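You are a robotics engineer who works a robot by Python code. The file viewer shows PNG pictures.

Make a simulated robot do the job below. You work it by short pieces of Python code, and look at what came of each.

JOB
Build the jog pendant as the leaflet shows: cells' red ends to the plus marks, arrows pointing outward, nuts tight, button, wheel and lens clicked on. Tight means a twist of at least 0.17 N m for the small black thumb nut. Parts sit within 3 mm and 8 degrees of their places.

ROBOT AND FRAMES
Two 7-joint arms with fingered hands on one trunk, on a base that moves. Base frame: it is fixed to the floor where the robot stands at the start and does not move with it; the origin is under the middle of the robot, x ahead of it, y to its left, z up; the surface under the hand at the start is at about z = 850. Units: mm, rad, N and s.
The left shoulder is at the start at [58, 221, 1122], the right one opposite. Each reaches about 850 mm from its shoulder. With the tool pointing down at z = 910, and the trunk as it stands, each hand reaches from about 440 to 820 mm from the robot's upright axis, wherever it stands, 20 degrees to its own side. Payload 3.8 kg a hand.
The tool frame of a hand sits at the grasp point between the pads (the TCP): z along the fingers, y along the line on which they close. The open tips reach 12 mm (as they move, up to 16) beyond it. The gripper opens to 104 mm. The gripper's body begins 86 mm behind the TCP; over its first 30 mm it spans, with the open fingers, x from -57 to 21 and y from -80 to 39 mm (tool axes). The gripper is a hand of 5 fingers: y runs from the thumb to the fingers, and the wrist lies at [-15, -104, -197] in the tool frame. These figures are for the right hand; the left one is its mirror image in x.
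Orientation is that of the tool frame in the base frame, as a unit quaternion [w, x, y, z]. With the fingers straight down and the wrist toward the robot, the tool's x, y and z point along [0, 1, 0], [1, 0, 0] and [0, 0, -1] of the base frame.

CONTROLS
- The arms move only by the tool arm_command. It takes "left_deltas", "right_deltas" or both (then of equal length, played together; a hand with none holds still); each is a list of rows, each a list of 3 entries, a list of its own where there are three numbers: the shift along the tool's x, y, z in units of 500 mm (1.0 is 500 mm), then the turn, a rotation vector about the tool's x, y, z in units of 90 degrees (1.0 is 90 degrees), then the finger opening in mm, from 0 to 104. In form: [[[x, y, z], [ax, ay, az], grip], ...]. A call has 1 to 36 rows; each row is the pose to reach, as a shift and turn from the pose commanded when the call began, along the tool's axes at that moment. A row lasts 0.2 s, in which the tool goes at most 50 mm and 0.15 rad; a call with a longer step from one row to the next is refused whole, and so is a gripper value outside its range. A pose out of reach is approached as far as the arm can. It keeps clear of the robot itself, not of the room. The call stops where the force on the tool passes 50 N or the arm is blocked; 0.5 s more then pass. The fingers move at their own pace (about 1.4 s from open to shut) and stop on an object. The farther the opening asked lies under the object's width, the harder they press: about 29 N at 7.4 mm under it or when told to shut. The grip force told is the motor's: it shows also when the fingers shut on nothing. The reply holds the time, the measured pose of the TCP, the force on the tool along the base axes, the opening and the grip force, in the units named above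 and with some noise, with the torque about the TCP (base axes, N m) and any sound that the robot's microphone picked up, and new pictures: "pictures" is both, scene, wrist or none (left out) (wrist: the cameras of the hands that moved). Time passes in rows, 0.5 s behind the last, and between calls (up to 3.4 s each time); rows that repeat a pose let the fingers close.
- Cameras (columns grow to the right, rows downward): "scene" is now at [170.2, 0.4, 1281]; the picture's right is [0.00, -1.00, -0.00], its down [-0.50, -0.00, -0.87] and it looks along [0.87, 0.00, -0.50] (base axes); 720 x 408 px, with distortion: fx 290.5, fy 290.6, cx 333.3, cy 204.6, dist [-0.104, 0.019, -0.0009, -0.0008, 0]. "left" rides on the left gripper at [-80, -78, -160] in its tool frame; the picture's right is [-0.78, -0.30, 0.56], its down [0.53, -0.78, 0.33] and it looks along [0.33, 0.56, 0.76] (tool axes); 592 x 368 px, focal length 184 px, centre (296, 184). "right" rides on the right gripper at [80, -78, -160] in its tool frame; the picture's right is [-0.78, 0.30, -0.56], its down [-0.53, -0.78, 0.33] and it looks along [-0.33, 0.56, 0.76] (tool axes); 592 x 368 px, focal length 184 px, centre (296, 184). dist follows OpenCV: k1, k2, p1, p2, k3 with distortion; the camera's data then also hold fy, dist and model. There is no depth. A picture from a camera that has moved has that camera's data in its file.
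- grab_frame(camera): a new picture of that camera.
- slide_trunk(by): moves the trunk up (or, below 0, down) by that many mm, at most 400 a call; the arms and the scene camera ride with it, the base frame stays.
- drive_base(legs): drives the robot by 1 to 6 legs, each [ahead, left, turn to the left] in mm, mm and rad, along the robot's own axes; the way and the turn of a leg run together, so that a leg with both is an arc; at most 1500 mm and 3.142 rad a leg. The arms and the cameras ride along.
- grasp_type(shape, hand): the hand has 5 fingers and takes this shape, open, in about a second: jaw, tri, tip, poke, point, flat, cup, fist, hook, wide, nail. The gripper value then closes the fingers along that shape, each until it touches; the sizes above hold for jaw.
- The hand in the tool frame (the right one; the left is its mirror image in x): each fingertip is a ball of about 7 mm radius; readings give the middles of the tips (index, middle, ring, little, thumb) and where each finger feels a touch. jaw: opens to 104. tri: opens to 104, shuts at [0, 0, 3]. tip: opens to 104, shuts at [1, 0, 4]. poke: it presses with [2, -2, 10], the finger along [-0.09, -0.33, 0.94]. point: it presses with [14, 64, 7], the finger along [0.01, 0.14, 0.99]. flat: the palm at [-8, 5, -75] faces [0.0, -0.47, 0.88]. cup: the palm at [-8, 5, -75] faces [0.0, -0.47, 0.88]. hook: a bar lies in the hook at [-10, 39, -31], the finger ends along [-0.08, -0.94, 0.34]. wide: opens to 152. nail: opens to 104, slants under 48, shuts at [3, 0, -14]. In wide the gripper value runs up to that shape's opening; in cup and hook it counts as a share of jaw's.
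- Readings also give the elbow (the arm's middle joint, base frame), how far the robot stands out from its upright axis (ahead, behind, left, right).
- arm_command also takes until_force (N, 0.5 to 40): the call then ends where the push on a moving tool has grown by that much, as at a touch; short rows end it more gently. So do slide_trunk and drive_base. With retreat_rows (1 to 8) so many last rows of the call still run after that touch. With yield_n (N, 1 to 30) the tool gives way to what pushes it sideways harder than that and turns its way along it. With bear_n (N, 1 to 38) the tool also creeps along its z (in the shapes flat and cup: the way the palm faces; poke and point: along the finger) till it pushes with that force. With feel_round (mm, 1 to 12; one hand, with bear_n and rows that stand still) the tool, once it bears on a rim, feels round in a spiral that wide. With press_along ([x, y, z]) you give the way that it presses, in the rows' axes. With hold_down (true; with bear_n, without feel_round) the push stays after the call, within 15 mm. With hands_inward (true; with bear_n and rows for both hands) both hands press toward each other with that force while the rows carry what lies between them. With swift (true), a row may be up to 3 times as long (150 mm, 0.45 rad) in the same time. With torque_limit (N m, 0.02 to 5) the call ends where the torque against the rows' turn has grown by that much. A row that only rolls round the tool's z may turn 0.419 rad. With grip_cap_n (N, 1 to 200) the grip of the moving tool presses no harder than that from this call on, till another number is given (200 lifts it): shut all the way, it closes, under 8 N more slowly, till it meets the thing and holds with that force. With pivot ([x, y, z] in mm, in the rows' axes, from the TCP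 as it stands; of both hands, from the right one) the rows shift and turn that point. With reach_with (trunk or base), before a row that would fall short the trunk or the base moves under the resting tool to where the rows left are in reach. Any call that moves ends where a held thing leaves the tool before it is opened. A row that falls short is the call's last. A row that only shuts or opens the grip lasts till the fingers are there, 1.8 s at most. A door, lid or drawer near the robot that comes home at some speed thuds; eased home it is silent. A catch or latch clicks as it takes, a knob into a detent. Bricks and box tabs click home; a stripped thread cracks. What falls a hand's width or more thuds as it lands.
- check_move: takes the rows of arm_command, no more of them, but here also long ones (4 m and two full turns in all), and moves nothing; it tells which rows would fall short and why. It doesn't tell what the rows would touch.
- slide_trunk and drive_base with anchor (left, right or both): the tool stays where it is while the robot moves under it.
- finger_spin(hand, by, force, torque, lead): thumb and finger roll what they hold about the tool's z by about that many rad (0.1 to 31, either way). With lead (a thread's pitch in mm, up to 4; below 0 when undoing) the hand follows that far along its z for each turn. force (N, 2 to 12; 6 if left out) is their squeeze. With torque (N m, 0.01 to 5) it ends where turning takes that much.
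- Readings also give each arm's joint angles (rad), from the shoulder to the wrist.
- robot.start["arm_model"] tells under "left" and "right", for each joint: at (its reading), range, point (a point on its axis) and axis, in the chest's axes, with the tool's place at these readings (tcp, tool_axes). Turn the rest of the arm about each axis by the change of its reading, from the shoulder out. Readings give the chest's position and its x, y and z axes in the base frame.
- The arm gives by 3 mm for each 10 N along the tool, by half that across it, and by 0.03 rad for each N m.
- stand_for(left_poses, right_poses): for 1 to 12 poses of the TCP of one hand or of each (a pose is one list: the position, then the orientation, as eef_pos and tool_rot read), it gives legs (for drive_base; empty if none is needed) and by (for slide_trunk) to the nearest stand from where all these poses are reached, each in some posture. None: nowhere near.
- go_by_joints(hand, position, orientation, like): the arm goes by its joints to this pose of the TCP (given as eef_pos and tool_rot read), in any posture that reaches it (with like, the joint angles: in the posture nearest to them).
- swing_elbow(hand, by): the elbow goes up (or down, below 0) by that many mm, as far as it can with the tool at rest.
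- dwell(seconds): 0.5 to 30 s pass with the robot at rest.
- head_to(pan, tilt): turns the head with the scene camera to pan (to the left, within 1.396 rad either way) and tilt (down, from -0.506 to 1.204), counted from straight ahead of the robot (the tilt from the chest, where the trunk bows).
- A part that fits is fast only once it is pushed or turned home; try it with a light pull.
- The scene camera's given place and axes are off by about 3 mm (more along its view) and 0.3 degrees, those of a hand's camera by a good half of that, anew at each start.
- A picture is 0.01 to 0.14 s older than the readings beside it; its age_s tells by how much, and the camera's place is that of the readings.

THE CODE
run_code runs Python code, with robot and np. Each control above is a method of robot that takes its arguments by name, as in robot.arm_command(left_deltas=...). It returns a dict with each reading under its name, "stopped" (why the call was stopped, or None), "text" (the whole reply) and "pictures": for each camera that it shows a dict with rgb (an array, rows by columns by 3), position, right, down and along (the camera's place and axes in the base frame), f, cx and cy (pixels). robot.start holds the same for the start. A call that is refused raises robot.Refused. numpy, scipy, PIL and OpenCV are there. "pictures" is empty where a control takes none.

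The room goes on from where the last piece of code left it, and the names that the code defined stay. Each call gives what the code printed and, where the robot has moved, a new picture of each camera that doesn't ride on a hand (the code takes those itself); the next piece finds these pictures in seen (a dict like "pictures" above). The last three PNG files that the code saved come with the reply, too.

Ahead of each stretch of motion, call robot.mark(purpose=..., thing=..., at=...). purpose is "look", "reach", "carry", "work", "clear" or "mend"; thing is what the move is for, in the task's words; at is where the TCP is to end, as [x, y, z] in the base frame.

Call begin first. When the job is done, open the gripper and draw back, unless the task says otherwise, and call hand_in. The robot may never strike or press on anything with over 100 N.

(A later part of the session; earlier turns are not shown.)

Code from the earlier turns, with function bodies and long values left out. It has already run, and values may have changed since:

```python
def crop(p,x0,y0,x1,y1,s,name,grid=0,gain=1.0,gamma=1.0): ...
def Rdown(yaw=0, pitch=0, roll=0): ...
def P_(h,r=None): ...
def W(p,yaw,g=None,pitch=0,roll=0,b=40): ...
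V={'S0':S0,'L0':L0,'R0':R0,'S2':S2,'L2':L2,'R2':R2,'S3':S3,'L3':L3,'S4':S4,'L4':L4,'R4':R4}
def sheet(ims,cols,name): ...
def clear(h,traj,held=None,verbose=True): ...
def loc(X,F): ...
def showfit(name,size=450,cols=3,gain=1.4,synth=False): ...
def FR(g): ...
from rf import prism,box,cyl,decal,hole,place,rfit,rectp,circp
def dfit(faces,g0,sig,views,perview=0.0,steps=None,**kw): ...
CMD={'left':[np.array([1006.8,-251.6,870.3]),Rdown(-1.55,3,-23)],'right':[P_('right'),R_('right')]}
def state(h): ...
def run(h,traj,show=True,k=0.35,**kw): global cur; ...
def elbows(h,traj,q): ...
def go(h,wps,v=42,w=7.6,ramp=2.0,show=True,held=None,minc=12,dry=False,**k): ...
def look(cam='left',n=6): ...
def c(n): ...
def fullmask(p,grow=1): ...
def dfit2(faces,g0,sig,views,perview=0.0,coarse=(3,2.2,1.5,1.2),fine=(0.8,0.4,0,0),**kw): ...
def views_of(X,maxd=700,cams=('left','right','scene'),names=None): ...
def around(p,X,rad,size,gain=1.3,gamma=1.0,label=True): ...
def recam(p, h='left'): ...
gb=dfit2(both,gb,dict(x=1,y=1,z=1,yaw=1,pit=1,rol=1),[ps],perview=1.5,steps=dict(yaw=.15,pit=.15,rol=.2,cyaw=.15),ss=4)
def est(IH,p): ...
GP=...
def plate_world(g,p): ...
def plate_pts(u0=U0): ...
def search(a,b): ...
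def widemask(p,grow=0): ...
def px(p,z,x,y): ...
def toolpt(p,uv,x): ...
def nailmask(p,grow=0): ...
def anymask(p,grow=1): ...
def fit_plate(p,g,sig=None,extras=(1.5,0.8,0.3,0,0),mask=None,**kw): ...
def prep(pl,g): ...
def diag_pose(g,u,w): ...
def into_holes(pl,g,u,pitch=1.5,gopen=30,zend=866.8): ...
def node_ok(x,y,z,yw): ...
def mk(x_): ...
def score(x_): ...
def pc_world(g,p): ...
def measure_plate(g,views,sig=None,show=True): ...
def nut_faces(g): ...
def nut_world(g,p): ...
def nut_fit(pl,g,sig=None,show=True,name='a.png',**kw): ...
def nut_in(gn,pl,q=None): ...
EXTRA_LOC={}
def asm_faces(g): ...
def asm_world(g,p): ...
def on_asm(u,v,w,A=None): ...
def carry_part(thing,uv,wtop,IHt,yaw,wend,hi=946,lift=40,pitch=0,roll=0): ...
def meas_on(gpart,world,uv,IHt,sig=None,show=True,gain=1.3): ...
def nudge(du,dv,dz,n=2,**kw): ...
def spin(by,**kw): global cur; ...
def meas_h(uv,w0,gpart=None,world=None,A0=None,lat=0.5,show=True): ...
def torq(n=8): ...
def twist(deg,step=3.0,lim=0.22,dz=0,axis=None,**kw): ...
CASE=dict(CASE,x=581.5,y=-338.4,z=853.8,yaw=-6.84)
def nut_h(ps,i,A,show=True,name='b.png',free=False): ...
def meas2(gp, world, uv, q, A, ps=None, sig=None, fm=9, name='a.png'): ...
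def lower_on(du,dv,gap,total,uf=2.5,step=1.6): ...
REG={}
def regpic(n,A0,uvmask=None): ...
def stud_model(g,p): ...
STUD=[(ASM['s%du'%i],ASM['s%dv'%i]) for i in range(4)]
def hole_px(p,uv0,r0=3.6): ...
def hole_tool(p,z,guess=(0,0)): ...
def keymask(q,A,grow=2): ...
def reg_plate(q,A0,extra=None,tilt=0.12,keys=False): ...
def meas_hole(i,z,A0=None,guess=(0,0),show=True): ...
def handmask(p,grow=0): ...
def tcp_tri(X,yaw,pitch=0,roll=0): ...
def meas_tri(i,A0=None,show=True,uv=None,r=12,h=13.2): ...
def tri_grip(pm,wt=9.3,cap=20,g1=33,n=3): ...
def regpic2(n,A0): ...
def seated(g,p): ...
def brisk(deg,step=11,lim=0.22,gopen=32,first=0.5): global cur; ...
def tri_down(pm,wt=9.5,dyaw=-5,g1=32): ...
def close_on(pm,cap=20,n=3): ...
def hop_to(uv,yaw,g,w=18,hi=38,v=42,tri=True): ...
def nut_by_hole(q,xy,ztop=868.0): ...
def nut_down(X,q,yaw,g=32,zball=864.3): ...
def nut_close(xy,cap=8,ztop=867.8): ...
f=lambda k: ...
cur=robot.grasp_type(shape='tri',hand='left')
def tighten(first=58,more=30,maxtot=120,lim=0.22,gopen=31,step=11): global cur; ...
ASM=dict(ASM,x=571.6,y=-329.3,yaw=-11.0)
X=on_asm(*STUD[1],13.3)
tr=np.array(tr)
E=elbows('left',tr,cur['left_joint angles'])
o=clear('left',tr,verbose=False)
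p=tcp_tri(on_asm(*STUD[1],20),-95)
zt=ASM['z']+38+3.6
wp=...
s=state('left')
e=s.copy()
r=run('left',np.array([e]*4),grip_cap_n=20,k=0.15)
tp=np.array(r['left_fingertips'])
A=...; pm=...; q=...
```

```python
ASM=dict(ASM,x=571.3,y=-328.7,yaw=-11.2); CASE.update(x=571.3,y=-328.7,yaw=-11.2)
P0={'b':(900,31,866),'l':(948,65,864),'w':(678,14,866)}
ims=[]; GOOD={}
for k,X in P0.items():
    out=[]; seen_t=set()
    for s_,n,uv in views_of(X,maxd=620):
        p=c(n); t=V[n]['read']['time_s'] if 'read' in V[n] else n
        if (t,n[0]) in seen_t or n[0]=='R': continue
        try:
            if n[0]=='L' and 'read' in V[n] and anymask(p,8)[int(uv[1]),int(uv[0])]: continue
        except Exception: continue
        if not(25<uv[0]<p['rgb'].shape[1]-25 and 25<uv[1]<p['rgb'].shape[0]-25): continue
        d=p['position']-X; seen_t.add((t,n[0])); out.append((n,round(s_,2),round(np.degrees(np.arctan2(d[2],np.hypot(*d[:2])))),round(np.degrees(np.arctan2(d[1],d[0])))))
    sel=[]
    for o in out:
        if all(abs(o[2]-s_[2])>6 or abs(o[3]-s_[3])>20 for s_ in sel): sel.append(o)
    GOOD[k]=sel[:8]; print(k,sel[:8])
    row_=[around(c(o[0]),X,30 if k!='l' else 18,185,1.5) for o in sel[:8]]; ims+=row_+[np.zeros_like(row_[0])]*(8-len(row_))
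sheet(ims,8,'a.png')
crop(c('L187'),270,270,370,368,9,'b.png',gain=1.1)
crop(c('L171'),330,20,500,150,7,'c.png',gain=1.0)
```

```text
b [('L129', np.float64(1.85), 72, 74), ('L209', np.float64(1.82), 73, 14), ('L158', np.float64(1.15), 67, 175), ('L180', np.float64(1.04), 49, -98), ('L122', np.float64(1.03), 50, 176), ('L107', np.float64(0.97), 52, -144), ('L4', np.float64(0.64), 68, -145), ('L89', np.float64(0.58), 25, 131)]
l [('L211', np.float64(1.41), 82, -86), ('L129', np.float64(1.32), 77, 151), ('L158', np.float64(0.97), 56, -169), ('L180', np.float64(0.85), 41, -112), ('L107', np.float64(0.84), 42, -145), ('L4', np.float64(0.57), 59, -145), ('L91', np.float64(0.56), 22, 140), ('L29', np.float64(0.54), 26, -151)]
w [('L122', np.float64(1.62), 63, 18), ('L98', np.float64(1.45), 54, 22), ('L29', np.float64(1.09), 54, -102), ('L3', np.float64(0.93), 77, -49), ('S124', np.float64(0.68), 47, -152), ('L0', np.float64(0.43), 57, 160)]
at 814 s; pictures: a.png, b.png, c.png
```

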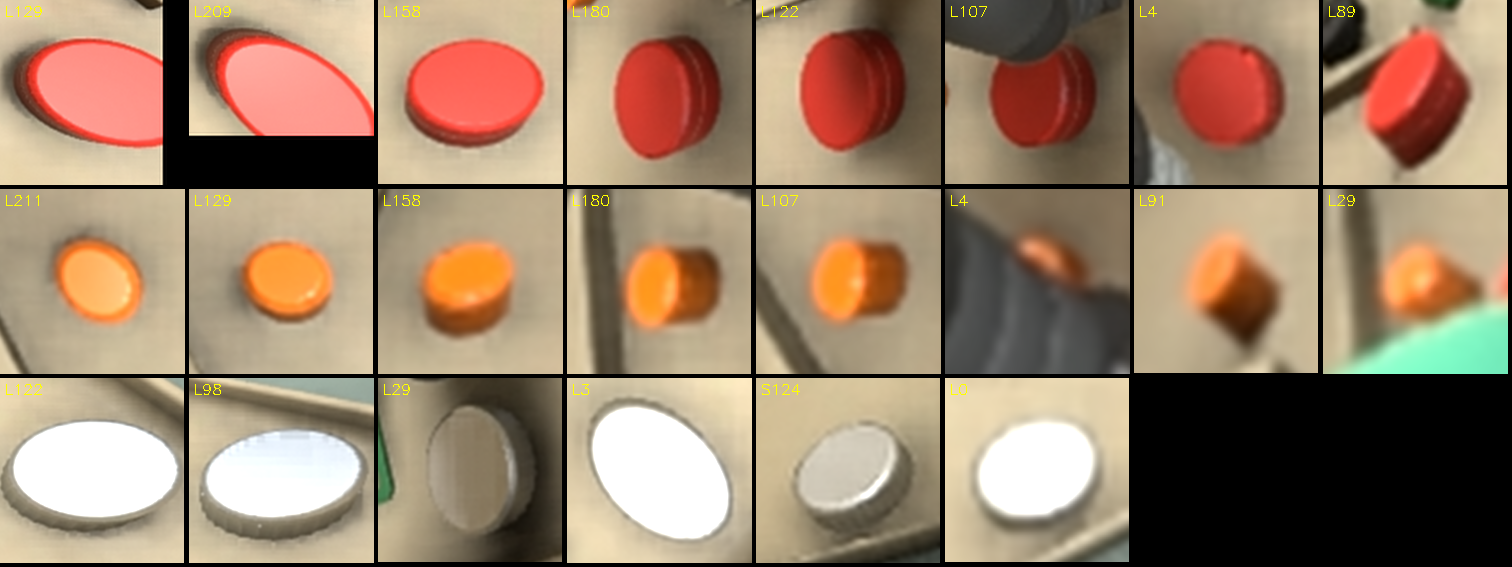

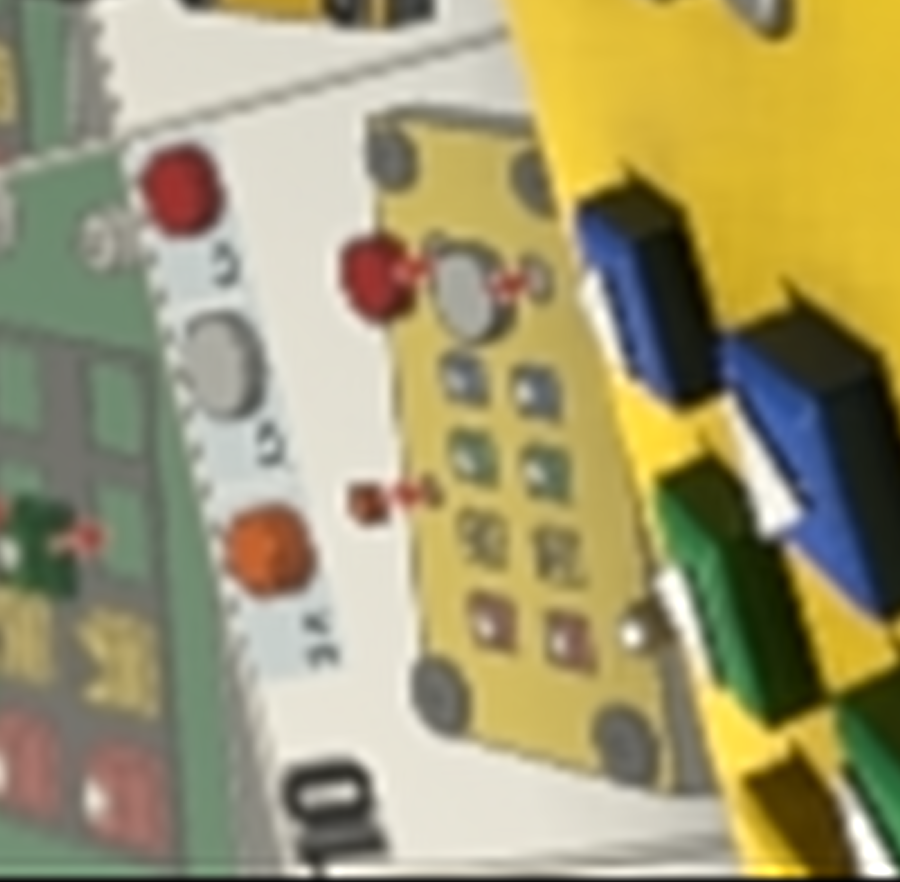

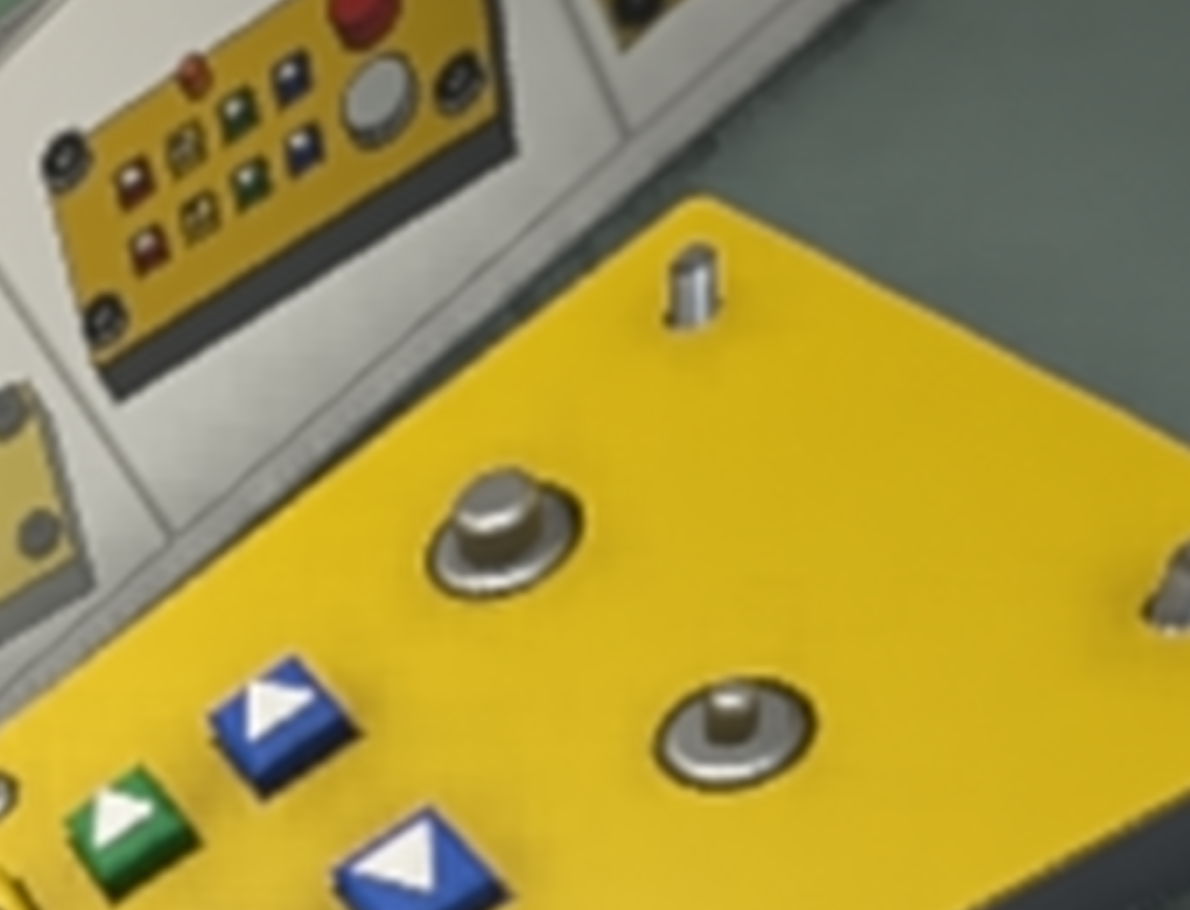

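```python
def cap_faces(g):
    F=cyl(0,0,g['r2'],-g['h'],-g['h1'],'low','lo',28,grp=3)+cyl(0,0,g['r'],-g['h1'],-g['ch'],'side','sd',28,grp=3)+cyl(0,0,g['r'],-g['ch'],0,'top','tp',28,r1=g['r']-g['ch'],grp=3)
    return F
def cap_world(g,p): return place(cap_faces(g),FR(g))
def cap1_faces(g): return cyl(0,0,g['r'],-g['h'],-g['ch'],'side','sd',28,grp=3)+cyl(0,0,g['r'],-g['ch'],0,'top','tp',28,r1=g['r']-g['ch'],grp=3)
def cap1_world(g,p): return place(cap1_faces(g),FR(g))
GB=dfit2(cap_world,dict(x=900,y=31,z=873,yaw=0,r=16.5,r2=16,h=18,h1=9,ch=1.5),dict(x=2,y=2,z=2,r=1.5,r2=2,h=2,h1=2,ch=.7),[c(n) for n in ['L158','L180','L178','L122','L120','L4','L89','L127','S168','S179']],perview=0.8,ss=4,coarse=(2,1.2))
showfit('a.png',300,5,1.3)
GL=dfit2(cap1_world,dict(x=948,y=65,z=869,yaw=0,r=6.5,h=14,ch=1.2),dict(x=2,y=2,z=2,r=1,h=2,ch=.7),[c(n) for n in ['L211','L209','L129','L127','L158','L180','L178','L107','L91','S179']],perview=0.8,ss=5,coarse=(2,1.2))
showfit('b.png',300,5,1.3)
GW=dfit2(cap1_world,dict(x=678,y=14,z=870,yaw=0,r=19,h=14,ch=1.5),dict(x=3,y=3,z=2,r=2,h=2,ch=.7),[c(n) for n in ['L122','L120','L98','L95','L29','L27','L3','S124','S168','S179']],perview=0.8,ss=4,coarse=(3,2,1.2))
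showfit('c.png',300,5,1.1)
```

```text
{'x': 899.94, 'y': 30.83, 'z': 872.98, 'r': 15.95, 'r2': 15.89, 'h': 17.48, 'h1': 13.63, 'ch': 1.3} [ 0.29  0.24 -0.65 -0.17  0.57 -0.67 -0.19 -0.3  -0.65 -0.46 -0.6   0.6  -0.05 -0.32  0.1  -0.2  -0.11  0.09  0.61  0.23 -0.02 -0.06  0.05  0.71 -0.1   0.27  0.27  0.33
 -0.04  0.26] res [11.2, 9.7, 8.9, 10.0, 9.6, 7.9, 17.2, 23.8, 25.1, 9.2] 16s
offs {'L158': [0.34, 0.59, -0.27], 'L180': [-0.34, 0.61, -1.58], 'L178': [-0.29, -0.85, -1.61], 'L122': [-0.59, -1.16, 0.6], 'L120': [-0.62, -0.32, 0.6], 'L4': [-0.18, -0.14, 0.59], 'L89': [1.03, 0.8, 0.42], 'L127': [0.65, 0.29, 1.31], 'S168': [0.05, 0.4, 0.24], 'S179': [-0.06, -0.25, -0.31]}
{'x': 947.76, 'y': 64.68, 'z': 867.95, 'r': 6.95, 'h': 12.39, 'ch': 1.42} [ 0.11 -0.35 -0.26  0.17  0.03 -0.12  0.14 -0.25 -0.1   0.6   0.2   0.12 -0.02  0.54  0.37 -0.38  0.03  0.32 -0.25 -0.45 -0.37 -0.12 -0.09  0.44 -0.07  0.21  0.08 -0.18
  0.1  -0.56] res [11.4, 9.3, 10.1, 8.0, 9.8, 17.1, 17.3, 9.6, 10.8, 12.5] 9s
offs {'L211': [0.2, -0.51, -0.06], 'L209': [0.28, 0.12, -0.32], 'L129': [0.27, -0.34, 0.16], 'L127': [0.92, 0.44, 0.38], 'L158': [-0.67, 0.8, 1.15], 'L180': [-0.49, 0.23, -0.68], 'L178': [-0.49, -1.09, -1.01], 'L107': [-0.06, -0.44, 0.29], 'L91': [-0.13, 0.65, 0.32], 'S179': [0.12, 0.08, -0.39]}
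{'x': 678.48, 'y': 13.33, 'z': 869.07, 'r': 17.49, 'h': 15.0, 'ch': 0.79} [ 0.18 -0.35 -0.57 -0.22 -0.1  -0.73  0.1   0.06 -0.06 -0.52  0.4  -0.54  0.22 -0.72  0.63  0.53 -0.67  1.13  0.23  0.28  0.52 -0.22  0.42 -0.52 -0.27  0.22  0.36 -0.03
  0.43 -0.24] res [26.2, 17.9, 21.5, 16.1, 10.9, 9.5, 10.1, 13.4, 12.6, 15.2] 12s
offs {'L122': [1.13, -0.02, 0.96], 'L120': [-0.07, 0.32, -1.13], 'L98': [1.92, 1.13, 1.47], 'L95': [-0.77, 1.58, -0.22], 'L29': [-1.02, -2.52, 0.92], 'L27': [-0.03, -2.73, 1.02], 'L3': [0.57, 0.61, 0.27], 'S124': [-0.33, 0.66, -1.8], 'S168': [-1.13, 0.31, -0.49], 'S179': [-0.25, 0.62, -1.14]}
at 814 s; pictures: a.png, b.png, c.png
```

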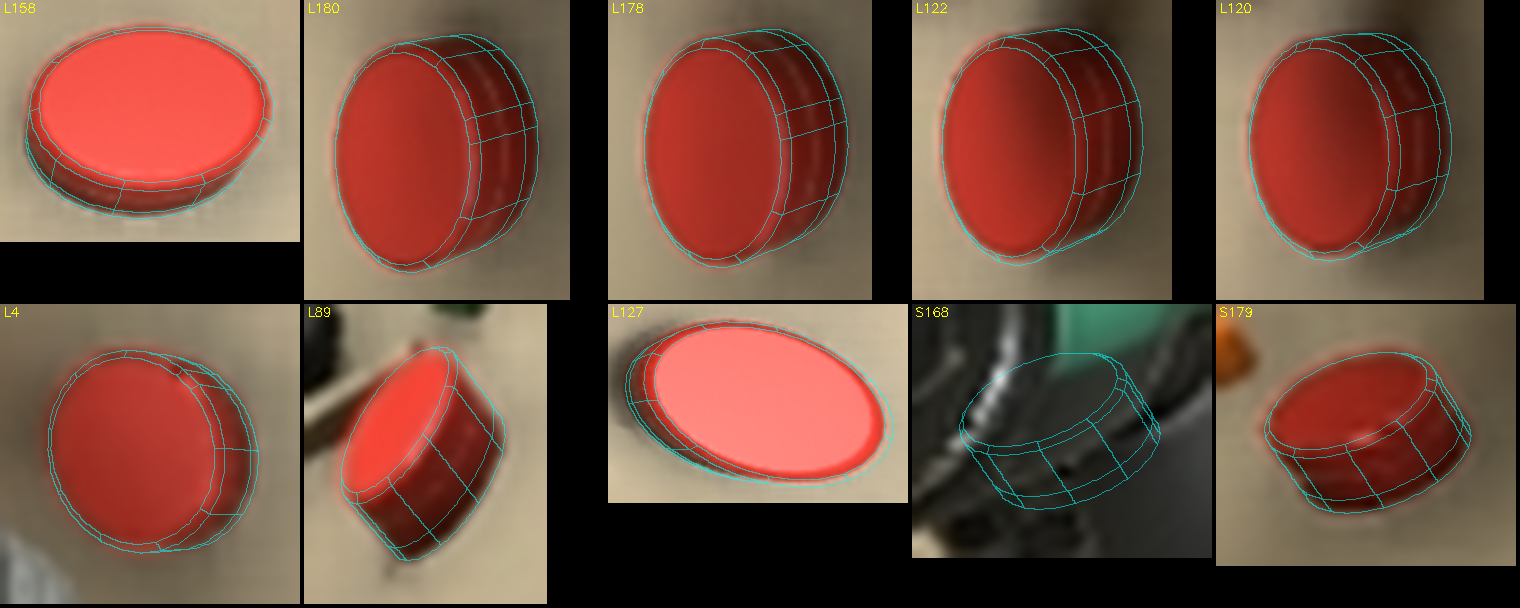

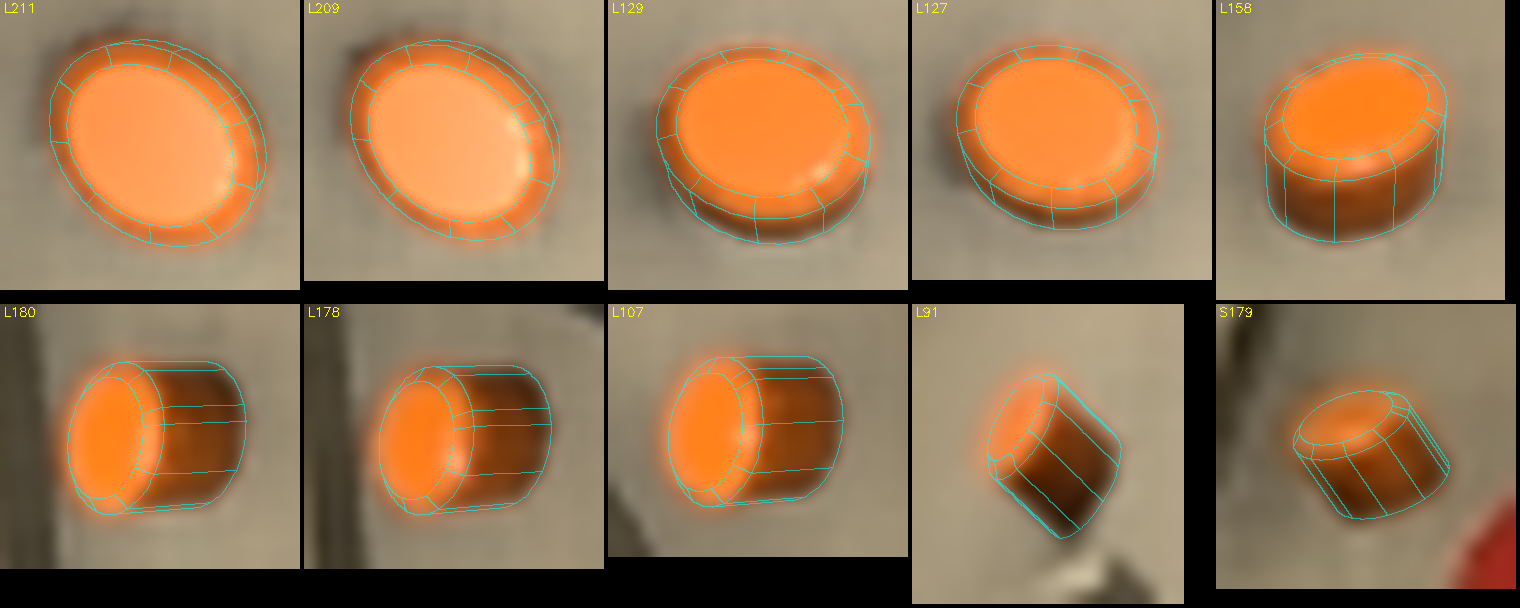

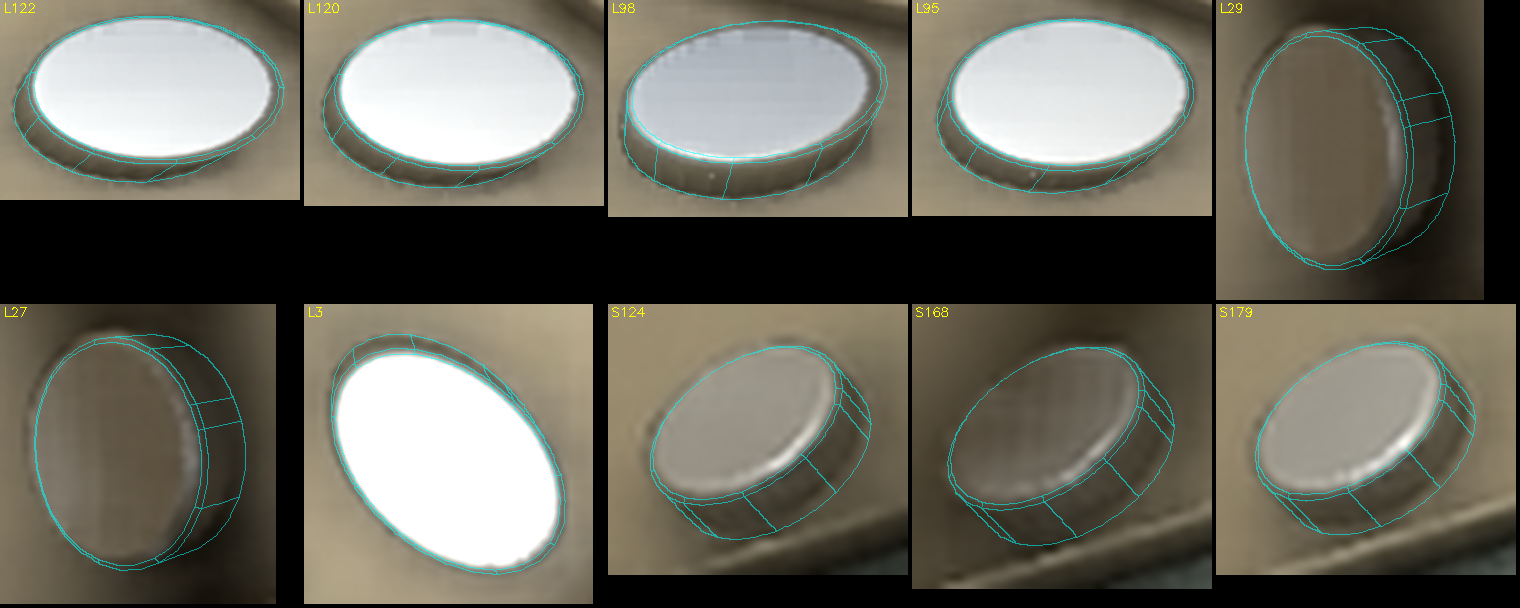

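```python
GB=dict(x=899.9,y=30.8,z=873.0,yaw=0,pit=0,rol=0,r=16.0,h=18,ch=1.3)
GL=dict(x=947.8,y=64.7,z=868.0,yaw=0,pit=0,rol=0,r=7.0,h=13,ch=1.4)
GW=dict(x=678.5,y=13.3,z=869.0,yaw=0,pit=0,rol=0,r=17.9,h=14,ch=1.4)
def cap_fit(pl,g,sig=None,show=True,name='a.png',gain=1.3):
    q=recam(pl)
    g=dfit2(cap1_world,g,sig or dict(x=2.5,y=2.5,z=0.3),[q],masks={q['name']:handmask(c(q['name']),0.5)},steps=dict(pit=1,rol=1),ss=5,coarse=(2.2,1.2))
    if show: showfit(name,520,2,gain)
    a=q['Rt'].T@(FR(g)[0]-q['tcp']); print('top in tool',a.round(2)); return g,q,a
yaw=-15
p=tcp_tri([GB['x'],GB['y'],881],yaw)
robot.mark(purpose='reach',thing='red button',at=tcp_tri([GB['x'],GB['y'],868],yaw).round(1).tolist())
s=state('left'); f=lambda k:s[3]+(yaw-s[3])*k
wp=[W(s[:3]+[-1,0,30],s[3]+2,None,0,0,b=12),W([612,-175,946],f(0.18),40,b=45),W([700,-60,948],f(0.5),44,b=70),W(p+[-6,-3,30],f(0.98),44,b=26),W(p,yaw,44)]
r=go('left',wp,minc=8)
pl=look('left',8); gb1,q,a=cap_fit(pl,GB)
```

```text
clear leaf-hand,leaf-arm,back,left [ 15.  25. 152.  92.] held [] elbow zmin 1060.0 end [ 565.  298. 1106.] rows 20 
t=819.0 stop=None
 left: p=[903.7, 29.3, 884.4] ypr=[-15.3, 0.0, -0.3] F=[-0.5, -0.5, -0.2] T=[-0.01, 0.0, 0.03] w=43.5 gf=0.1 elbow=[566.9, 298.5, 1099.7]
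{'x': 900.52, 'y': 30.47, 'z': 872.78} [] res [10.4] 0s
top in tool [ 0.24 -3.36 11.49]
at 819 s; pictures: scene, a.png
```

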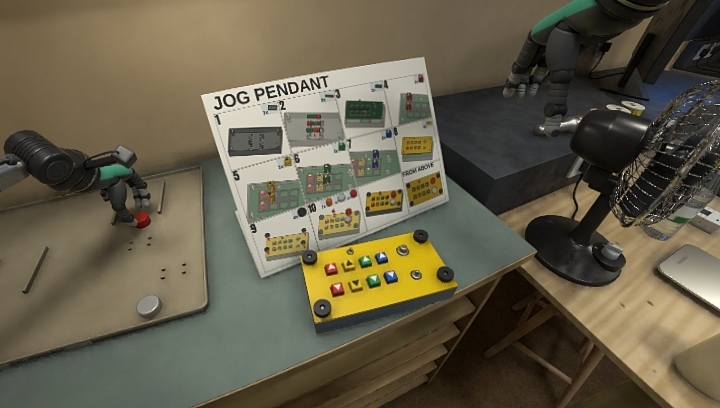

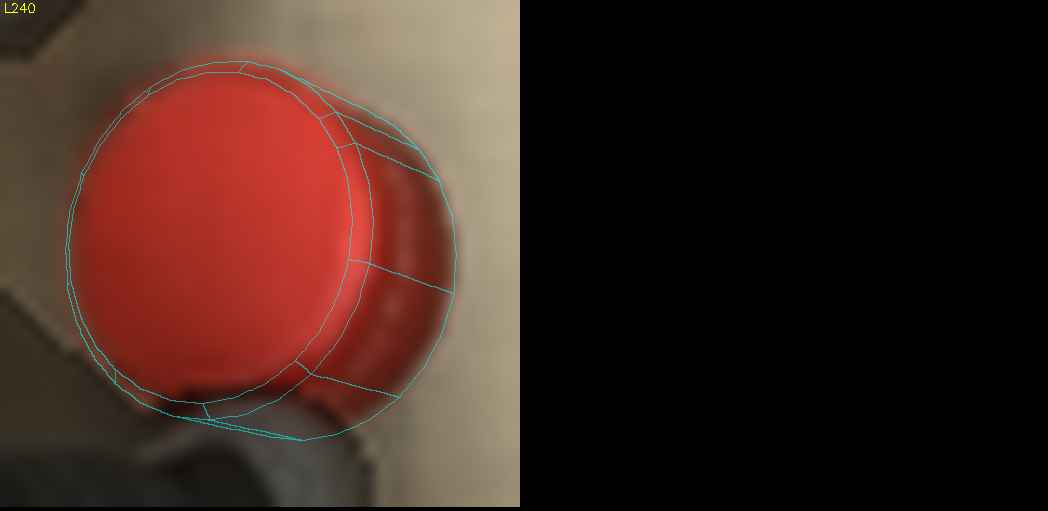

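```python
def cap_down(g,q,yaw,zball,gopen,off=(0.1,0.4)):
    s=state('left'); R=Rdown(yaw); p=np.array([g['x'],g['y'],zball])-R@np.array([*off,3.6])+CMD['left'][0]-q['tcp']; e=np.r_[p,yaw,0,0,gopen]; tr=[]
    for kk,kz in ((0.65,0.28),(1,0.72),(1,1)): t=s+(e-s)*kk; t[2]=s[2]+(e[2]-s[2])*kz; tr.append(t)
    return run('left',np.array(tr),k=0.25)
def touch_centre(r0):
    P=np.array([t[:2] for t in cur['left_touch'] if t is not None]); P=P if len(P)>1 else None
    if P is None: return None
    if len(P)==2: return P.mean(0)
    cc=P.mean(0)
    for i in range(30): d=P-cc; n=np.linalg.norm(d,axis=1); J=np.c_[-d/n[:,None],-np.ones(len(P))]; st=np.linalg.lstsq(J,-(n-r0),rcond=None)[0]; cc=cc+st[:2]
    return cc
def cap_close(g,cap=12,off=(0.1,0.4),n=3):
    pl=look('left',8); g1,q,a=cap_fit(pl,g,show=False)
    s=state('left'); e=s.copy(); dl=np.array([a[0]-off[0],0.6*(a[1]-off[1]),0])*0.8
    if np.hypot(dl[0],dl[1]*0.6)<0.5: dl[:]=0
    e[:3]+=q['Rt']@dl; e[6]=0
    r=run('left',np.array([e]*n),grip_cap_n=cap,k=0.25)
    pl=look('left',8); g2,q,a=cap_fit(pl,dict(g1,z=g['z']),sig=dict(x=2.5,y=2.5,z=0.1,pit=1.5,rol=1.5)); print('touch centre',touch_centre(g['r']),'tips',[cur['left_fingertips'][k] for k in (0,1,4)]); return a,g2
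r=cap_down(gb1,q,yaw,868.0,42)
IHb,gb2=cap_close(dict(gb1,z=873))
```

```text
t=820.0 stop=None
 left: p=[899.0, 30.0, 870.6] ypr=[-14.9, 0.1, 0.2] F=[-0.3, 0.1, -0.1] T=[-0.01, 0.01, 0.0] w=42.7 gf=0.2 elbow=[567.0, 298.4, 1098.9]
{'x': 901.07, 'y': 30.05, 'z': 872.82} [] res [11.6] 0s
top in tool [ 0.37  1.38 -1.53]
t=821.7 stop=None
 left: p=[898.9, 30.1, 871.0] ypr=[-14.9, 0.3, 0.2] F=[-0.5, 0.3, -0.5] T=[-0.03, -0.01, -0.01] w=23.9 gf=12.3 elbow=[567.0, 298.4, 1098.9]
 EXTRA: left_mean force: [0.22, -0.17, 0.08] | left_touch: [[-5.5, 12.8, 3.4], [7.1, 13.3, 4.4], -, -, [-0.3, -16.8, 2.8]] | right_mean force: [-0.14, 0.09, 0.04]
{'x': 899.06, 'y': 30.57, 'z': 873.0, 'pit': 0.93, 'rol': 0.42} [] res [10.6] 1s
top in tool [ 0.37 -0.54 -1.58]
touch centre [ 1.37 -1.25] tips [[-8.9, 17.0, 4.5], [7.9, 16.3, 4.4], [0.7, -22.4, 3.2]]
at 822 s; pictures: scene, a.png
```

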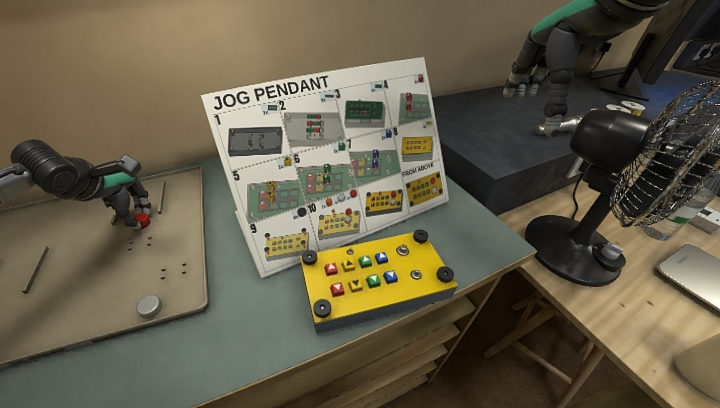

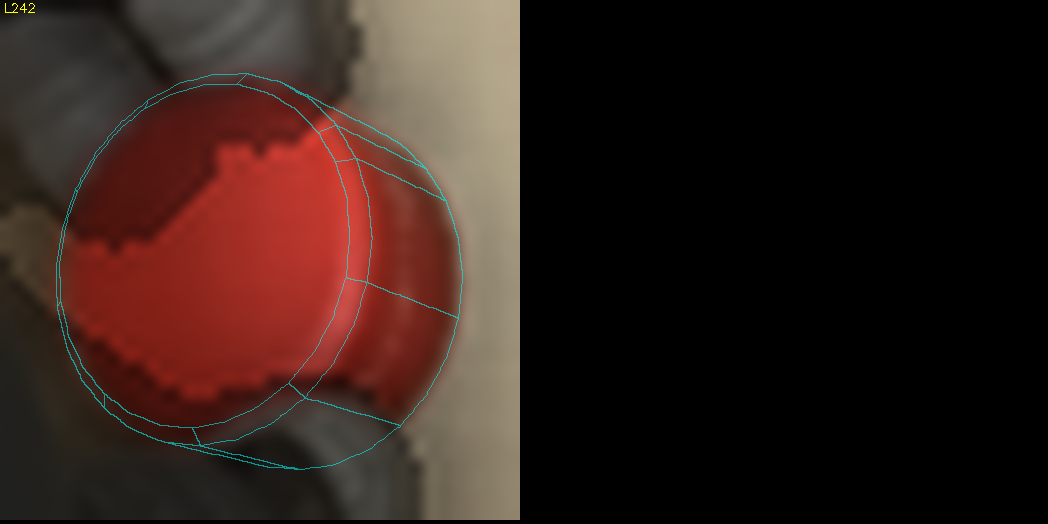

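```python
def post_model(g,p):
    return hole(circp(g['hu'],g['hv'],g['hr'],20),0,-2.6,'wall','hh','thru')+cyl(g['u'],g['v'],g['rb'],-2,g['hb']-0.5,'post','pb',20,grp=2)+cyl(g['u'],g['v'],g['rb'],g['hb']-0.5,g['hb'],'postc','pc',20,r1=g['rb']-0.5,grp=2)+cyl(g['u'],g['v'],g['r'],g['hb'],g['h']-g['c'],'stud','st',16,grp=2)+cyl(g['u'],g['v'],g['r'],g['h']-g['c'],g['h'],'studc','sc',16,r1=g['r']-g['c'],grp=2)
svx=dict(EXTRA_LOC)
regpic2('L236',ASM); regpic2('L238',ASM); regpic2('L239',ASM); regpic2('L235',dict(ASM,x=571.9,y=-329.7,yaw=-10.86))
EXTRA_LOC.pop('s1'); EXTRA_LOC.pop('s3'); regpic2('L208',dict(ASM,x=575.3,y=-330.5,yaw=-8.7)); EXTRA_LOC.update(svx)
POST={}
for k,ns in [('b',['L195','L202','L203','L235','L236','L171','L183','L165']),('w',['L195','L197','L202','L203','L235','L236','L171','L183','L165']),('l',['L235','L236','L239','L208','L171','L183','L202','S196'])]:
    g0=dict(u=gb[k+'u'],v=gb[k+'v'],hu=GP[k+'u'],hv=GP[k+'v'],hr=GP[k+'r'],rb=gb[k+'r'],hb=gb[k+'h']-9.7,r=gb[k+'r2'],h=gb[k+'h2']-9.7,c=0.7)
    POST[k]=dfit(post_model,g0,dict(u=1,v=1,hu=.5,hv=.5,rb=.3,r=.3,h=1,hb=.7),[REG[n] for n in ns],perview=0.2,ss=6,extras=(0.6,0.2,0,0),margin=3,masks={n:fullmask(c(n),1) for n in ns})
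    showfit({'b':'a','w':'b','l':'c'}[k]+'.png',230,5,1.0)
```

```text
{'x': 570.84, 'y': -327.66, 'z': 886.76, 'yaw': -11.19, 'pit': -0.15, 'rol': -0.85} [] res [27.2] 23s
{'x': 571.82, 'y': -327.95, 'z': 886.7, 'yaw': -11.12, 'pit': -0.02, 'rol': 0.07} [] res [21.5] 15s
{'x': 571.58, 'y': -328.99, 'z': 886.39, 'yaw': -11.24, 'pit': -0.06, 'rol': -0.1} [] res [21.9] 11s
{'x': 572.81, 'y': -328.41, 'z': 886.64, 'yaw': -10.84, 'pit': -0.06, 'rol': -0.1} [] res [20.0] 27s
{'x': 575.97, 'y': -329.01, 'z': 886.68, 'yaw': -8.88, 'pit': -0.04, 'rol': 0.07} [] res [18.9] 11s
{'u': 57.03, 'v': 26.04, 'hu': 56.76, 'hv': 25.88, 'rb': 8.72, 'r': 5.26, 'h': 9.74, 'hb': 0.45} [-0.03 -0.08 -0.07  0.01  0.01  0.08  0.12  0.12  0.03  0.11 -0.    0.02 -0.08 -0.23 -0.06 -0.05  0.    0.01  0.02 -0.   -0.06 -0.1   0.16  0.14] res [13.4, 17.0, 24.0, 18.1, 21.7, 18.4, 26.8, 18.4] 12s
{'u': 56.98, 'v': -23.81, 'hu': 56.83, 'hv': -23.92, 'rb': 6.84, 'r': 2.61, 'h': 9.4, 'hb': 0.64} [ 0.05 -0.05  0.07 -0.1   0.03 -0.04  0.01 -0.06  0.09 -0.02  0.01 -0.11  0.03 -0.08  0.07 -0.1  -0.23  0.07  0.11 -0.02 -0.04  0.12  0.16  0.13 -0.11  0.25  0.05] res [19.5, 15.3, 18.6, 16.6, 17.6, 21.7, 14.0, 19.4, 15.2] 14s
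Traceback (most recent call last):
  File "code313", line 10, in <module>
    POST[k]=dfit(post_model,g0,dict(u=1,v=1,hu=.5,hv=.5,rb=.3,r=.3,h=1,hb=.7),[REG[n] for n in ns],perview=0.2,ss=6,extras=(0.6,0.2,0,0),margin=3,masks={n:fullmask(c(n),1) for n in ns})
            ~~~~^^^^^^^^^^^^^^^^^^^^^^^^^^^^^^^^^^^^^^^^^^^^^^^^^^^^^^^^^^^^^^^^^^^^^^^^^^^^^^^^^^^^^^^^^^^^^^^^^^^^^^^^^^^^^^^^^^^^^^^^^^^^^^^^^^^^^^^^^^^^^^^^^^^^^^^^^^^^^^^^^^^^^^^^^
  File "code34", line 14, in dfit
    x,Vs=rfit(model,x0,sg,views,step=stp,verbose=False,focus=None if foc is None else (lambda x,p:foc(G(x),p)),skip=lambda i,p:i>=nk and (i-nk)//3!=idx[p['name']],**kw); g=G(x)
         ~~~~^^^^^^^^^^^^^^^^^^^^^^^^^^^^^^^^^^^^^^^^^^^^^^^^^^^^^^^^^^^^^^^^^^^^^^^^^^^^^^^^^^^^^^^^^^^^^^^^^^^^^^^^^^^^^^^^^^^^^^^^^^^^^^^^^^^^^^^^^^^^^^^^^^^^^^^^^^^
cv2.error: OpenCV(4.12.0) /io/opencv/modules/imgproc/src/smooth.dispatch.cpp:618: error: (-215:Assertion failed) !_src.empty() in function 'GaussianBlur'
at 822 s; pictures: a.png, b.png
```

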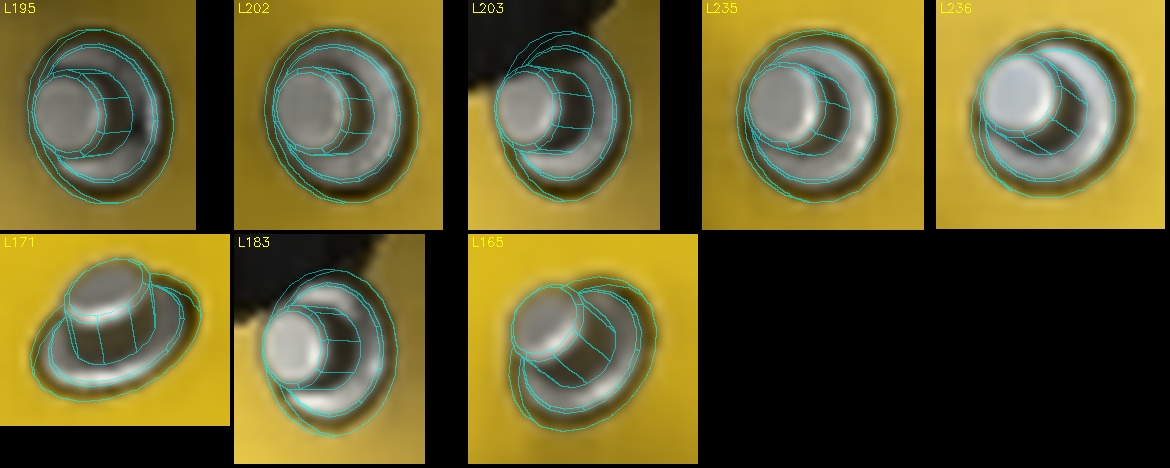

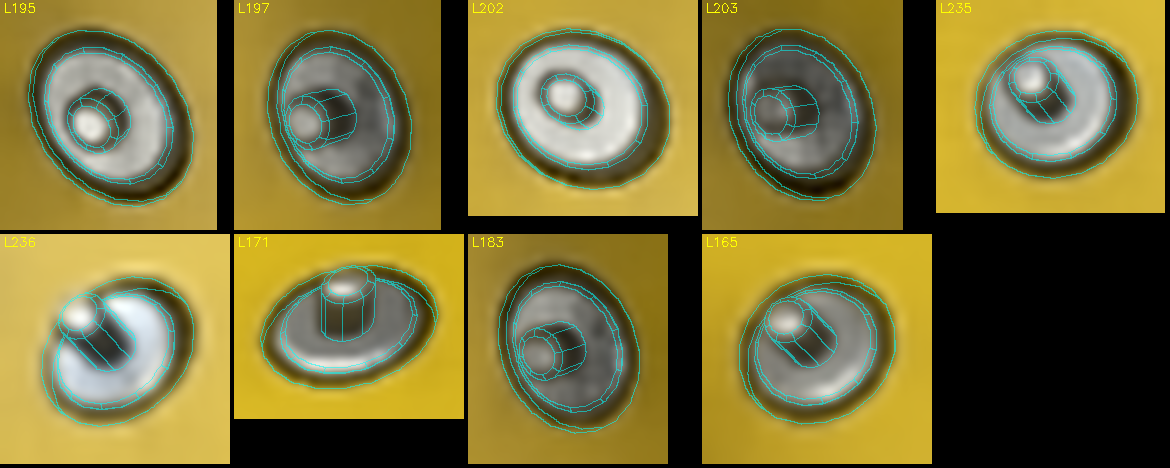

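```python
k='l'; ns=['L235','L236','L239','L208','L171','L183','S196']
g0=dict(u=gb[k+'u'],v=gb[k+'v'],hu=GP[k+'u'],hv=GP[k+'v'],hr=GP[k+'r'],rb=gb[k+'r'],hb=gb[k+'h']-9.7,r=gb[k+'r2'],h=gb[k+'h2']-9.7,c=0.5)
POST[k]=dfit(post_model,g0,dict(u=1,v=1,hu=.5,hv=.5,rb=.3,r=.3,h=1,hb=.7),[REG[n] for n in ns],perview=0.2,ss=6,extras=(0.6,0.2,0,0),margin=3,masks={n:fullmask(c(n),1) for n in ns}); showfit('c.png',230,4,1.0)
gb.update(bu=57.0,bv=26.0,br2=5.2,bh=10.2,bh2=19.3,wu=57.0,wv=-23.9,wr2=2.6,wh=10.2,wh2=19.2)
PUV={'b':(57.0,26.0),'w':(57.0,-23.9)}
def meas_cap(k,g,z,A0=None,guess=(0,0),show=True,gain=1.3,sigz=0.1):
    pl=look('left',10); q=recam(pl); X=q['tcp']+q['Rt']@np.array([*guess,z]); gp=dict(g,x=X[0],y=X[1],z=X[2],pit=0,rol=0)
    gp=dfit(cap1_world,gp,dict(x=1.5,y=1.5,z=sigz,pit=1.2,rol=1.2),[q],masks={q['name']:handmask(pl,0.2)},steps=dict(pit=1,rol=1),extras=(1.5,1,0.5,0,0),ss=5)
    if show: m_,x_,Vs_=dfit.last; im2=Vs_[0].show(m_(x_,Vs_[0].p),560,gain,False)
    A=reg_plate(q,A0 or ASM,cap1_world(gp,q),tilt=0.08)
    if show: m_,x_,Vs_=dfit.last; sheet([Vs_[0].show(m_(x_,Vs_[0].p),640,1.2,False),im2],2,'a.png')
    o,R=FR(gp); uv=np.array([*PUV[k],0]); d=loc(o,FR(A))-uv; db=loc(o-R[:,2]*g['h'],FR(A))-uv; a=q['Rt'].T@(o-q['tcp'])
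    print('top in tool',a.round(2),'touch centre',touch_centre(g['r']),'| top rel. pin',d.round(2),'bottom',db.round(2),'gap to pin tip',round(db[2]-9.6,1))
    return d,db,A,q,a
IHb=np.array([0.1,-0.85,-2.2]); a=np.array([-24,0,0.]); t=on_asm(*PUV['b'],32)-Rdown(*a)@IHb
robot.mark(purpose='carry',thing='red button onto its pin',at=(t-[0,0,13]).round(1).tolist())
s=state('left'); f=lambda k:s[3]+(a[0]-s[3])*k
wp=[W(s[:3]+[-2,0,42],s[3],None,b=20),W([700,-68,950],f(0.4),None,b=60),W([604,-195,948],f(0.8),None,b=60),W(t+[1,5,22],f(0.99),None,b=18),W(t,a[0],None)]
r=go('left',wp)
d,db,A,q,a_=meas_cap('b',GB,IHb[2],guess=IHb[:2])
```

```text
Traceback (most recent call last):
  File "code314", line 4, in <module>
    POST[k]=dfit(post_model,g0,dict(u=1,v=1,hu=.5,hv=.5,rb=.3,r=.3,h=1,hb=.7),[REG[n] for n in ns],perview=0.2,ss=6,extras=(0.6,0.2,0,0),margin=3,masks={n:fullmask(c(n),1) for n in ns}); showfit('c.png',230,4,1.0)
            ~~~~^^^^^^^^^^^^^^^^^^^^^^^^^^^^^^^^^^^^^^^^^^^^^^^^^^^^^^^^^^^^^^^^^^^^^^^^^^^^^^^^^^^^^^^^^^^^^^^^^^^^^^^^^^^^^^^^^^^^^^^^^^^^^^^^^^^^^^^^^^^^^^^^^^^^^^^^^^^^^^^^^^^^^^^^^
  File "code34", line 14, in dfit
    x,Vs=rfit(model,x0,sg,views,step=stp,verbose=False,focus=None if foc is None else (lambda x,p:foc(G(x),p)),skip=lambda i,p:i>=nk and (i-nk)//3!=idx[p['name']],**kw); g=G(x)
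         ~~~~^^^^^^^^^^^^^^^^^^^^^^^^^^^^^^^^^^^^^^^^^^^^^^^^^^^^^^^^^^^^^^^^^^^^^^^^^^^^^^^^^^^^^^^^^^^^^^^^^^^^^^^^^^^^^^^^^^^^^^^^^^^^^^^^^^^^^^^^^^^^^^^^^^^^^^^^^^^
IndexError: index -1 is out of bounds for axis 0 with size 0
at 822 s; pictures: none, as the robot has not moved
```

```python
k='l'; ns=['L235','L236','L208','L171','L183','S168']
g0=dict(u=gb[k+'u'],v=gb[k+'v'],hu=GP[k+'u'],hv=GP[k+'v'],hr=GP[k+'r'],rb=gb[k+'r'],hb=gb[k+'h']-9.7,r=gb[k+'r2'],h=gb[k+'h2']-9.7,c=0.5)
try:
    POST[k]=dfit(post_model,g0,dict(u=1,v=1,hu=.5,hv=.5,rb=.3,r=.3,h=1,hb=.7),[REG[n] for n in ns],perview=0.2,ss=6,extras=(0.6,0.2,0,0),margin=3); showfit('c.png',230,4,1.0)
except Exception as ex: print(repr(ex))
gb.update(bu=57.0,bv=26.0,br2=5.2,bh=10.2,bh2=19.3,wu=57.0,wv=-23.9,wr2=2.6,wh=10.2,wh2=19.2)
PUV={'b':(57.0,26.0),'w':(57.0,-23.9)}
def meas_cap(k,g,z,A0=None,guess=(0,0),show=True,gain=1.3,sigz=0.1):
    pl=look('left',10); q=recam(pl); X=q['tcp']+q['Rt']@np.array([*guess,z]); gp=dict(g,x=X[0],y=X[1],z=X[2],pit=0,rol=0)
    gp=dfit(cap1_world,gp,dict(x=1.5,y=1.5,z=sigz,pit=1.2,rol=1.2),[q],masks={q['name']:handmask(pl,0.2)},steps=dict(pit=1,rol=1),extras=(1.5,1,0.5,0,0),ss=5)
    if show: m_,x_,Vs_=dfit.last; im2=Vs_[0].show(m_(x_,Vs_[0].p),560,gain,False)
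    A=reg_plate(q,A0 or ASM,cap1_world(gp,q),tilt=0.08)
    if show: m_,x_,Vs_=dfit.last; sheet([Vs_[0].show(m_(x_,Vs_[0].p),640,1.2,False),im2],2,'a.png')
    o,R=FR(gp); uv=np.array([*PUV[k],0]); d=loc(o,FR(A))-uv; db=loc(o-R[:,2]*g['h'],FR(A))-uv; a=q['Rt'].T@(o-q['tcp'])
    print('top in tool',a.round(2),'touch centre',touch_centre(g['r']),'| top rel. pin',d.round(2),'bottom',db.round(2),'gap to pin tip',round(db[2]-9.6,1))
    return d,db,A,q,a
IHb=np.array([0.1,-0.85,-2.2]); a=np.array([-24,0,0.]); t=on_asm(*PUV['b'],32)-Rdown(*a)@IHb
robot.mark(purpose='carry',thing='red button onto its pin',at=(t-[0,0,13]).round(1).tolist())
s=state('left'); f=lambda k:s[3]+(a[0]-s[3])*k
wp=[W(s[:3]+[-2,0,42],s[3],None,b=20),W([700,-68,950],f(0.4),None,b=60),W([604,-195,948],f(0.8),None,b=60),W(t+[1,5,22],f(0.99),None,b=18),W(t,a[0],None)]
r=go('left',wp)
d,db,A,q,a_=meas_cap('b',GB,IHb[2],guess=IHb[:2])
```

```text
{'u': -27.72, 'v': 47.02, 'hu': -28.29, 'hv': 46.88, 'rb': 4.28, 'r': 1.97, 'h': 9.88, 'hb': 0.92} [ 0.14 -0.08  0.1  -0.4  -0.08 -0.03  0.04 -0.06  0.06  0.    0.07  0.05  0.18  0.13 -0.06  0.   -0.02 -0.03] res [25.3, 21.3, 16.8, 25.6, 27.1, 42.2] 8s
t=825.6 stop=None
 left: p=[584.0, -390.9, 915.2] ypr=[-23.9, 0.1, 0.1] F=[0.6, 0.1, -0.5] T=[0.0, 0.01, 0.0] w=24.0 gf=12.4 elbow=[632.6, -41.1, 1075.2]
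 EXTRA: left_touch: [[-7.4, 12.5, 4.5], [6.7, 12.9, 3.6], -, -, [-0.2, -17.0, 2.3]]
{'x': 584.19, 'y': -390.44, 'z': 917.37, 'pit': 1.07, 'rol': 1.03} [] res [8.6] 1s
{'x': 571.46, 'y': -328.68, 'z': 887.22, 'yaw': -11.01, 'pit': -0.01, 'rol': 0.01} [] res [19.1] 20s
top in tool [-0.1  -0.92 -2.2 ] touch centre [ 0.05 -1.31] | top rel. pin [ 1.2  -1.7  30.14] bottom [ 0.8  -1.45 12.14] gap to pin tip 2.5
at 826 s; pictures: scene, c.png, a.png
```

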